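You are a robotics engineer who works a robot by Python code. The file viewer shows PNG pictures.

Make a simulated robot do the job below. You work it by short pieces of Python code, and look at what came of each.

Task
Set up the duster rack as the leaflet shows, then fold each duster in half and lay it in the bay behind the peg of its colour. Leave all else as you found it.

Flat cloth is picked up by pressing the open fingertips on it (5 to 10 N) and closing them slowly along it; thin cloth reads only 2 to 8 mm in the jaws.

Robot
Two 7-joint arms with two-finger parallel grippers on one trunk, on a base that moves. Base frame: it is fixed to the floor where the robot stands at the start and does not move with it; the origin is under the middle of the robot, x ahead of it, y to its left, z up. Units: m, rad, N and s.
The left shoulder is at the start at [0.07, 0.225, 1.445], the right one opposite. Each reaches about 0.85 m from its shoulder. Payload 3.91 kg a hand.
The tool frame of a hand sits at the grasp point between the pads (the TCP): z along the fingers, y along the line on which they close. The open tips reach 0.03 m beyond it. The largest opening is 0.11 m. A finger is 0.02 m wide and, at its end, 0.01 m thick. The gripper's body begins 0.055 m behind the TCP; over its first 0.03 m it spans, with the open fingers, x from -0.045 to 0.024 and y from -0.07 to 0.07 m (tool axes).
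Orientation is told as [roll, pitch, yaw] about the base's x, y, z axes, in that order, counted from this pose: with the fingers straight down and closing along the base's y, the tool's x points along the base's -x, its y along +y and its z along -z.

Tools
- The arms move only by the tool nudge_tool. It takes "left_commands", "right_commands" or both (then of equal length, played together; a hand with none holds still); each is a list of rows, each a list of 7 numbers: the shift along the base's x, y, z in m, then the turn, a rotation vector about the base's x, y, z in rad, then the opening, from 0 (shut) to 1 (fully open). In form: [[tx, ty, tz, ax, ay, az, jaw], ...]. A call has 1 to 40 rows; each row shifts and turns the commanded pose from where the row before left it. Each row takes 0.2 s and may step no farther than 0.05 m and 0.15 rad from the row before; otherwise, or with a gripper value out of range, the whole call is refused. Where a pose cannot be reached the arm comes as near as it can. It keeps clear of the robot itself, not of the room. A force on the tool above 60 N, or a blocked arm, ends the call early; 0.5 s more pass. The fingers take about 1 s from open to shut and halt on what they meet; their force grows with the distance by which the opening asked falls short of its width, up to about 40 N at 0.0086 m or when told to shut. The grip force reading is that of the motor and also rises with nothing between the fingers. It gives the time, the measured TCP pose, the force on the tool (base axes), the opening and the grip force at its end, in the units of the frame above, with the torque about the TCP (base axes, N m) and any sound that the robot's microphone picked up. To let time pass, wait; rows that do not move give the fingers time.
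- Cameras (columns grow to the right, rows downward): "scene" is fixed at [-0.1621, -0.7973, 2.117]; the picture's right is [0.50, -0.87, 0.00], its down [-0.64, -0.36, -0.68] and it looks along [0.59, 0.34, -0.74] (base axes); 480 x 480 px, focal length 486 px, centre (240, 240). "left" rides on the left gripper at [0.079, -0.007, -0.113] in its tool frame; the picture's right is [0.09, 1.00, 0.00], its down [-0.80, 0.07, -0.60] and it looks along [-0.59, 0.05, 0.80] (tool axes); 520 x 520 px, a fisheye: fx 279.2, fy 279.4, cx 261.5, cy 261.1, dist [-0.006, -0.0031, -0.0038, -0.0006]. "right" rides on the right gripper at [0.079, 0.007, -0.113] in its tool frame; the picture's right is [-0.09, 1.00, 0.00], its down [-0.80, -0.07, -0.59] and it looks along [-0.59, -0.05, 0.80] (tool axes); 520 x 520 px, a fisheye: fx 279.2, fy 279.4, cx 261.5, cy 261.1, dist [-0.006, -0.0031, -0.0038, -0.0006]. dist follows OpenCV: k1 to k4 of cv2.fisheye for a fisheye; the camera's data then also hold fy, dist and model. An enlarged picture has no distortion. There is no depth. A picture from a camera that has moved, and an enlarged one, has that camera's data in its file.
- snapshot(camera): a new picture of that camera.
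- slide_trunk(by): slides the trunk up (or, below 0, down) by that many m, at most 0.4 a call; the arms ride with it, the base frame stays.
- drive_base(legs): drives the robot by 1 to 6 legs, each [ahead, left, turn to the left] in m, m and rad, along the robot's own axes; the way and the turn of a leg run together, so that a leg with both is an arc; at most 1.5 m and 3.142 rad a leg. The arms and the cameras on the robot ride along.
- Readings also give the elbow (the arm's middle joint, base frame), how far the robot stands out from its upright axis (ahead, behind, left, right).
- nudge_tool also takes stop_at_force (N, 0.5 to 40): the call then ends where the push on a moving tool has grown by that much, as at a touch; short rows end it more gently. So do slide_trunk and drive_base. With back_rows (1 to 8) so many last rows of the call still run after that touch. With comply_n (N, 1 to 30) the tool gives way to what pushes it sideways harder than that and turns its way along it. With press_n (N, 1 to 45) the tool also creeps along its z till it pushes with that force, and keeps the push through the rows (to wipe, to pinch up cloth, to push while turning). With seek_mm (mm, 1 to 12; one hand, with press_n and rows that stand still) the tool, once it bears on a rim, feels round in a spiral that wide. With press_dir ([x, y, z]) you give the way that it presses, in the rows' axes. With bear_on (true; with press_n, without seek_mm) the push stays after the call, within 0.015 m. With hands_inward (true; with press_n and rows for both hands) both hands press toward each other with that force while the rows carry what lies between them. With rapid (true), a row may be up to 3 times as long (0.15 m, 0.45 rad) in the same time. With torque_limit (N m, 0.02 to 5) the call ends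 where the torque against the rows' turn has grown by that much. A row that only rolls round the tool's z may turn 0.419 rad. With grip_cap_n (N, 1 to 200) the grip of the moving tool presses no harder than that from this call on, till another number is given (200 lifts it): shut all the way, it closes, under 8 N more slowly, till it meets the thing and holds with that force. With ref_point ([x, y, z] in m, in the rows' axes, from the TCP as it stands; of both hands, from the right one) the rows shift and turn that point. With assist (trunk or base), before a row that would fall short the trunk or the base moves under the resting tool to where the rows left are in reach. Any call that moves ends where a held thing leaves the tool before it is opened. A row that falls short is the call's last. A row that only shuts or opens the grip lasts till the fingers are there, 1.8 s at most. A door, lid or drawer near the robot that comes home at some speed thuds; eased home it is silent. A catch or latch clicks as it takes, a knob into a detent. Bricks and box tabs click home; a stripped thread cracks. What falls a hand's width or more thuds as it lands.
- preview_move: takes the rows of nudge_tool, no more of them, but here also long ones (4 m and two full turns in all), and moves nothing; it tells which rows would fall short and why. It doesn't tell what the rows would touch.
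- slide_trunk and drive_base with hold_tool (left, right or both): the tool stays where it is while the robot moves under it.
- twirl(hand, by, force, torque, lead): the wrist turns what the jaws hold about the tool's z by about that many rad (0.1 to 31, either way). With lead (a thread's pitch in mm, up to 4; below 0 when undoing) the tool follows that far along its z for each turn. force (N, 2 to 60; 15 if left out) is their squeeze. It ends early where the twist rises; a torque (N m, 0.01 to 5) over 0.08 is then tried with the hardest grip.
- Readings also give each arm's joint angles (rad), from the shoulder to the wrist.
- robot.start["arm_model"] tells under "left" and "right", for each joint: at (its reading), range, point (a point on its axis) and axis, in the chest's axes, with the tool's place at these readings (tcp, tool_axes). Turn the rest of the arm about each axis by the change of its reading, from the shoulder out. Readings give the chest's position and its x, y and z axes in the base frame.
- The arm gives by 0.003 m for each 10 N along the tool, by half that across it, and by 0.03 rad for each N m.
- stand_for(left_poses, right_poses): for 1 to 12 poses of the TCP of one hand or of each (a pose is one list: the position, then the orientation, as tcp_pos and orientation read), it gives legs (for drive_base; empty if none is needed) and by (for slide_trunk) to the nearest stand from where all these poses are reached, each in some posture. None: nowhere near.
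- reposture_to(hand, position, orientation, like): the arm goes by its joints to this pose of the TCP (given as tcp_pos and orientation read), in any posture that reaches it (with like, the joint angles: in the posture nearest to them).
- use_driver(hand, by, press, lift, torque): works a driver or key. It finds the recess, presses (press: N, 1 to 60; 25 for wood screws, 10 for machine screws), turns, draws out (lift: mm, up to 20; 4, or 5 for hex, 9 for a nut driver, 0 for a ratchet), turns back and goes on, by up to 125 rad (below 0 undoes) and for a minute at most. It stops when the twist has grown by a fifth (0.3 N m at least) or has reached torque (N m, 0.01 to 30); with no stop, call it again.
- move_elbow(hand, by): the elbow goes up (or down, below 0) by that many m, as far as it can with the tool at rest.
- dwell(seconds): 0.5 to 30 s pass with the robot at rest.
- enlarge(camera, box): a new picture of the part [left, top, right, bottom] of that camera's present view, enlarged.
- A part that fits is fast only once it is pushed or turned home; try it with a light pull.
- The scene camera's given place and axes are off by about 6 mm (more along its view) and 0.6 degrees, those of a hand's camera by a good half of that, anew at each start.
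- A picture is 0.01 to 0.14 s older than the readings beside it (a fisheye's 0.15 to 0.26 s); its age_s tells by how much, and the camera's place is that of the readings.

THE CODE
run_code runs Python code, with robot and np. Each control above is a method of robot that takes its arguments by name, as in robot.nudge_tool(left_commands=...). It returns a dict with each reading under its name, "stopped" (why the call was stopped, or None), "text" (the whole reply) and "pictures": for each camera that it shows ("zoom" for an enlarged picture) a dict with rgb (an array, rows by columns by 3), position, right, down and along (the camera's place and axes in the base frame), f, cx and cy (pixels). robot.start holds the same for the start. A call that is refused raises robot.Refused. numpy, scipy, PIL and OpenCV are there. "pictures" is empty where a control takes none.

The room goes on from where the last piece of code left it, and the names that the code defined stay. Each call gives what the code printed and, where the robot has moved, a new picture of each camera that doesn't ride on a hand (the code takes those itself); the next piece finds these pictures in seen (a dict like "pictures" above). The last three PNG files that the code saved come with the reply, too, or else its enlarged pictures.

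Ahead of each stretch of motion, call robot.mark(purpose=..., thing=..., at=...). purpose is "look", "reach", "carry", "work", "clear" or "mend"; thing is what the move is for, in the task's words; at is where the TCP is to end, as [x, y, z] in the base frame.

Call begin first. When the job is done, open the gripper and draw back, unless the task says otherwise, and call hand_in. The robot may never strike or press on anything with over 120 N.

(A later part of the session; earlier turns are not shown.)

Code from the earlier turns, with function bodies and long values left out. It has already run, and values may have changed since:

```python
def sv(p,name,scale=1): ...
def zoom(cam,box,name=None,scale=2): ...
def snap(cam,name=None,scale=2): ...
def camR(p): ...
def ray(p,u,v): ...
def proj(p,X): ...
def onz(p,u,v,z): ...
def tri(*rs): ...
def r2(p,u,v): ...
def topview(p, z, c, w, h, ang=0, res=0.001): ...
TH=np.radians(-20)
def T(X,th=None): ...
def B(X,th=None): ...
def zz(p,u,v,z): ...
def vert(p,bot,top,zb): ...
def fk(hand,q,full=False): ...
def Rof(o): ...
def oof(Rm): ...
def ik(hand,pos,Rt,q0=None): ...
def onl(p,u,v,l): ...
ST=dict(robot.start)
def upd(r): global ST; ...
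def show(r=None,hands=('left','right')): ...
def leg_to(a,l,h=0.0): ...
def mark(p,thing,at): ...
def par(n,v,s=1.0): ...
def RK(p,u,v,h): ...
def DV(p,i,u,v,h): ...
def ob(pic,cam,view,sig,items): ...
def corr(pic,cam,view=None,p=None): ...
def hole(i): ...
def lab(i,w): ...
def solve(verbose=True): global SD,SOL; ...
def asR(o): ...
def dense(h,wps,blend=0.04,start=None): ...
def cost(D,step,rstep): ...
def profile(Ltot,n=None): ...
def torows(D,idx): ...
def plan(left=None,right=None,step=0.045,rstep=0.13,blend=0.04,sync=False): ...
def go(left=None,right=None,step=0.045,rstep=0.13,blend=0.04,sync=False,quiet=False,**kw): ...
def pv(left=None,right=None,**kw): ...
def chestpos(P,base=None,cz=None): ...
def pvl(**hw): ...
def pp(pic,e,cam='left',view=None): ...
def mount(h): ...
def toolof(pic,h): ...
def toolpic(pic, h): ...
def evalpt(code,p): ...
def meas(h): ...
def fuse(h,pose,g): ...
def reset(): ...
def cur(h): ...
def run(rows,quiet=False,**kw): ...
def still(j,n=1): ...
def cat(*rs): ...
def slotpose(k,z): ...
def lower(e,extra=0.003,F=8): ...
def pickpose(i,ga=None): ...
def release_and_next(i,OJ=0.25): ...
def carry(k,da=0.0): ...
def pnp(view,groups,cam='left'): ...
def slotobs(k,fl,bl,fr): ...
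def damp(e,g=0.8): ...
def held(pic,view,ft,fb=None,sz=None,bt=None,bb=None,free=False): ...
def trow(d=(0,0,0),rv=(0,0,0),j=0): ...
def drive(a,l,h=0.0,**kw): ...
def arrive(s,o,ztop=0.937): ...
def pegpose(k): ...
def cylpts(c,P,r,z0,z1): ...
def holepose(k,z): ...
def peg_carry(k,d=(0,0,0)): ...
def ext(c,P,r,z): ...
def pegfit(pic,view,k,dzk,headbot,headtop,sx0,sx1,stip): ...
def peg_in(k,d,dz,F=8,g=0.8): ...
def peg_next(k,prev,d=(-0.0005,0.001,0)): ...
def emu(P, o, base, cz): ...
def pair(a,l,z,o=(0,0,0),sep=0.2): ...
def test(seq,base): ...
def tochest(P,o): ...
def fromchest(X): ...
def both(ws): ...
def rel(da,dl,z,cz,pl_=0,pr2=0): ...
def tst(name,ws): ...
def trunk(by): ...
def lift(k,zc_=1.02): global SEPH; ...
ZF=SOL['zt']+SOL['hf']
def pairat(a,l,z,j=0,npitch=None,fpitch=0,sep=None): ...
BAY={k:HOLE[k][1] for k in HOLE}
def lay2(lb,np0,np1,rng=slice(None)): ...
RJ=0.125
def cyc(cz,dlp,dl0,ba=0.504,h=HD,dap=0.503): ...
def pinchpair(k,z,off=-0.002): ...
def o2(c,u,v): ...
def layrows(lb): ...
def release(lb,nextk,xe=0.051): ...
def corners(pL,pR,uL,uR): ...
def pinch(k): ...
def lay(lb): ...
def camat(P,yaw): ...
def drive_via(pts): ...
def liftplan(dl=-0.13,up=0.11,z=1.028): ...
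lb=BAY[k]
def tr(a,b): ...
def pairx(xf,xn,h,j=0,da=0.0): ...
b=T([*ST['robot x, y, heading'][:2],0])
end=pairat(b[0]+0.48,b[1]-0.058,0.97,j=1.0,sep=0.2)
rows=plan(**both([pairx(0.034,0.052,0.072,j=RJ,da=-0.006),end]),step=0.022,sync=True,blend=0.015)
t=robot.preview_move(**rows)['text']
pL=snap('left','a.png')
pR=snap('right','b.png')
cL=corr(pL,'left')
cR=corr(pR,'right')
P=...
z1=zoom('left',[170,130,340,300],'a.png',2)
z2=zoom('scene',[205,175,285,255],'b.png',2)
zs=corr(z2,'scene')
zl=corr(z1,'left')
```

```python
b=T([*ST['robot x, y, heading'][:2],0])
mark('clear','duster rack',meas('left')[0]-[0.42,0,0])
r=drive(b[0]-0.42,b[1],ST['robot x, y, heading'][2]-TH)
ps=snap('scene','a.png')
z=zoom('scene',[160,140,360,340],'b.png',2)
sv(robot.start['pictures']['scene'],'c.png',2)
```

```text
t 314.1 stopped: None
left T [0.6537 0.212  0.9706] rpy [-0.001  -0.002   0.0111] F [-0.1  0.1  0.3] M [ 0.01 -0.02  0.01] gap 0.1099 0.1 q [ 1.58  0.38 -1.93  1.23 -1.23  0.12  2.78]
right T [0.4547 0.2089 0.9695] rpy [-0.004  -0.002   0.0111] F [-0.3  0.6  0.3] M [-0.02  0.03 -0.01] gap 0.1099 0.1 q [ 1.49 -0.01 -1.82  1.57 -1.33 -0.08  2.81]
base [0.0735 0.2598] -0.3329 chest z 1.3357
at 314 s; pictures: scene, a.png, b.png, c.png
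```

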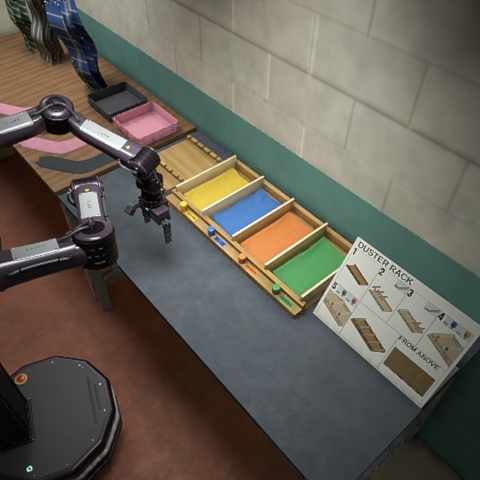

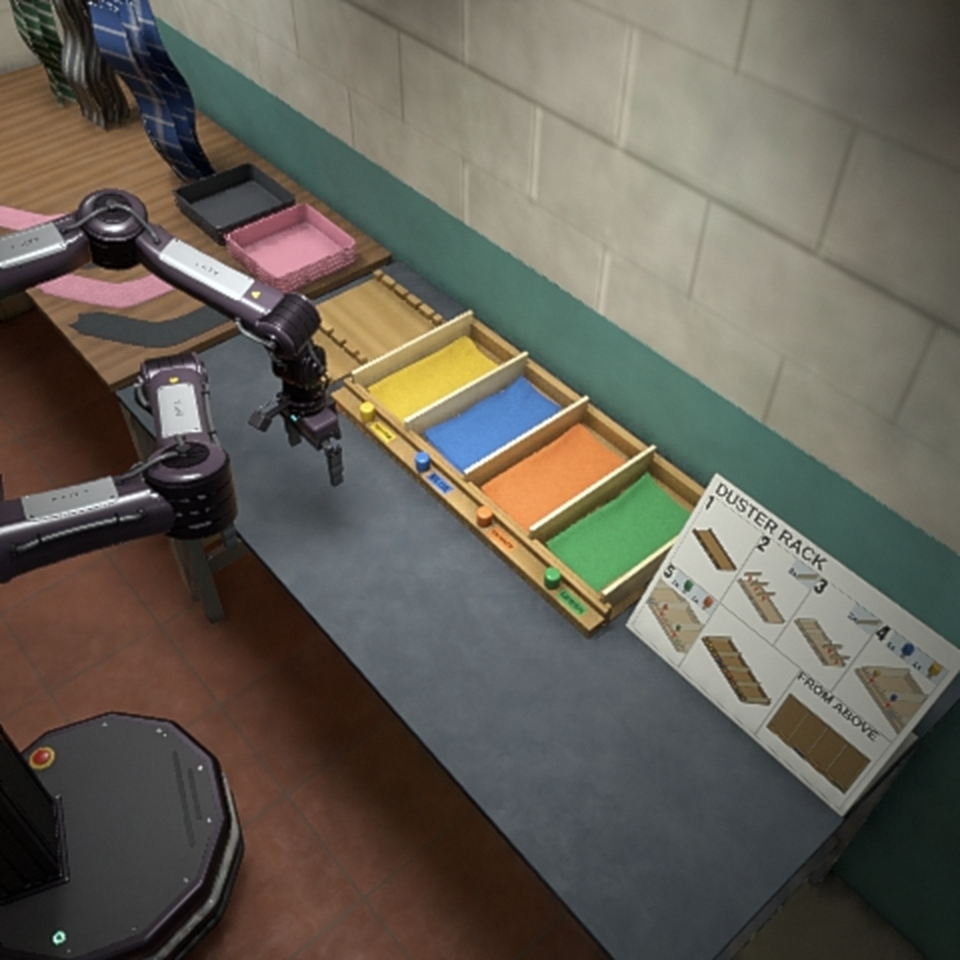

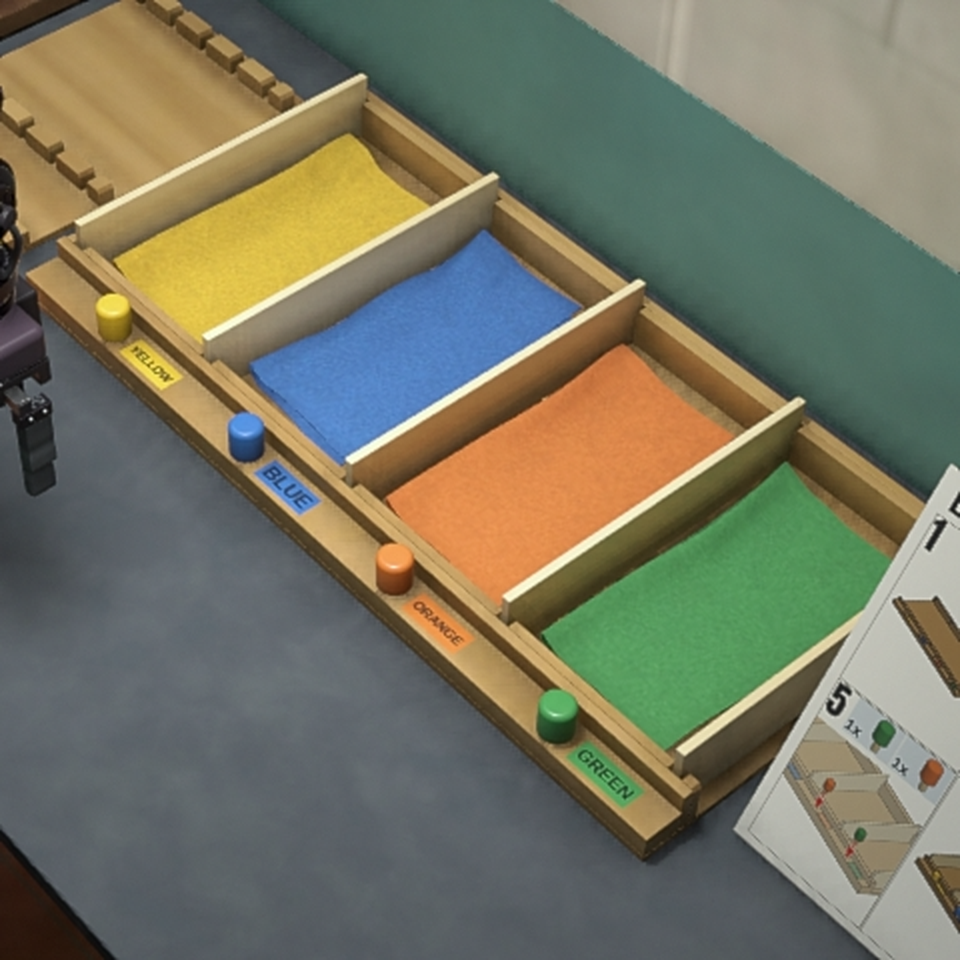

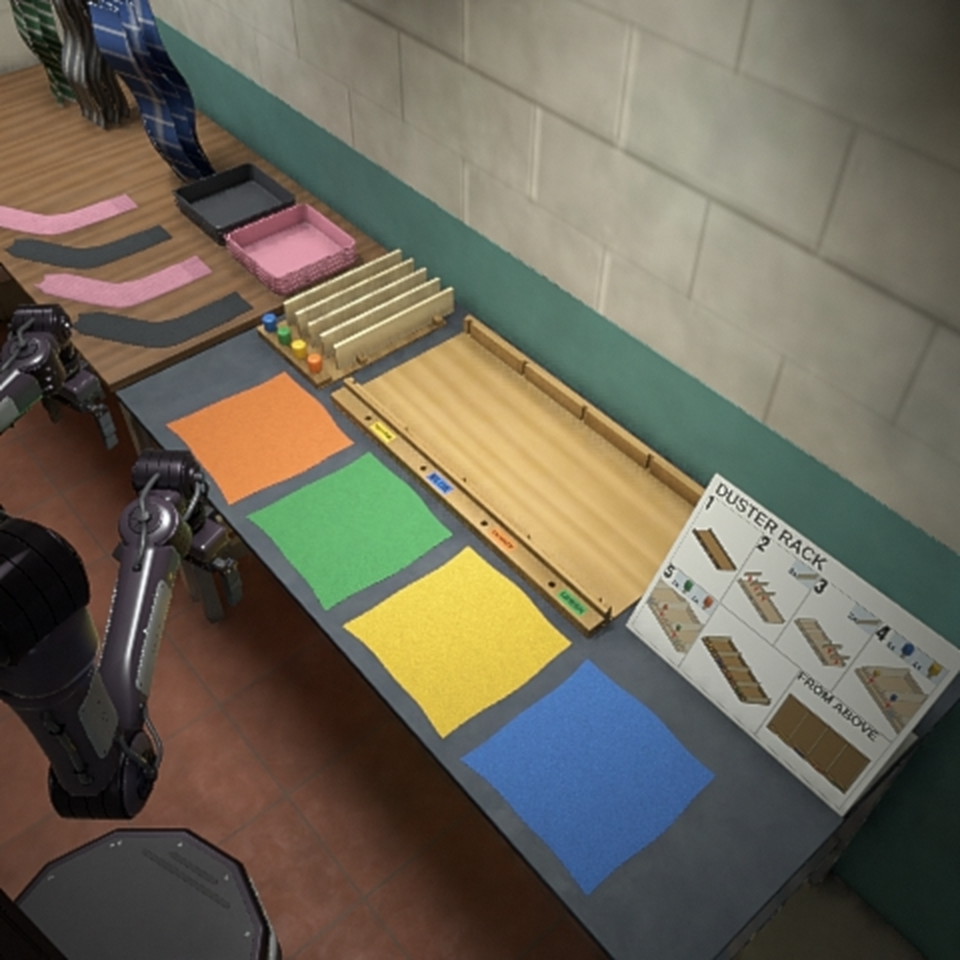

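```python
zs=corr(z,'scene'); ls=[BAY['yellow']+0.086-0.172*i for i in range(5)]
near=[(79,224),(207,338),(349,461),(507,595),(680,754)]; far=[(362,76),(494,176),(641,282),(800,400),None]
for l,n,f in zip(ls,near,far):
    print(round(l,3),onl(zs,n[0]/2,n[1]/2,l).round(4), onl(zs,f[0]/2,f[1]/2,l).round(4) if f else '')
for kk,uv in zip(['yellow','blue','orange','green'],[(113,303),(245,423),(394,556),(557,702)]):
    print(kk,onl(zs,uv[0]/2,uv[1]/2,BAY[kk]).round(4))
```

```text
0.439 [0.8797 0.4389 0.8604] [1.1808 0.4389 0.8623]
0.267 [0.8788 0.2669 0.8593] [1.18   0.2669 0.8607]
0.095 [0.879  0.0949 0.8603] [1.1818 0.0949 0.8612]
-0.077 [ 0.8795 -0.0771  0.8634] [ 1.1808 -0.0771  0.8619]
-0.249 [ 0.8782 -0.2491  0.8579] 
yellow [0.8506 0.3529 0.8516]
blue [0.8485 0.1809 0.8527]
orange [0.8491 0.0088 0.8516]
green [ 0.8472 -0.1632  0.8544]
at 314 s; pictures: none, as the robot has not moved
```

Request:
hand_in()

```text
Handed in.
```

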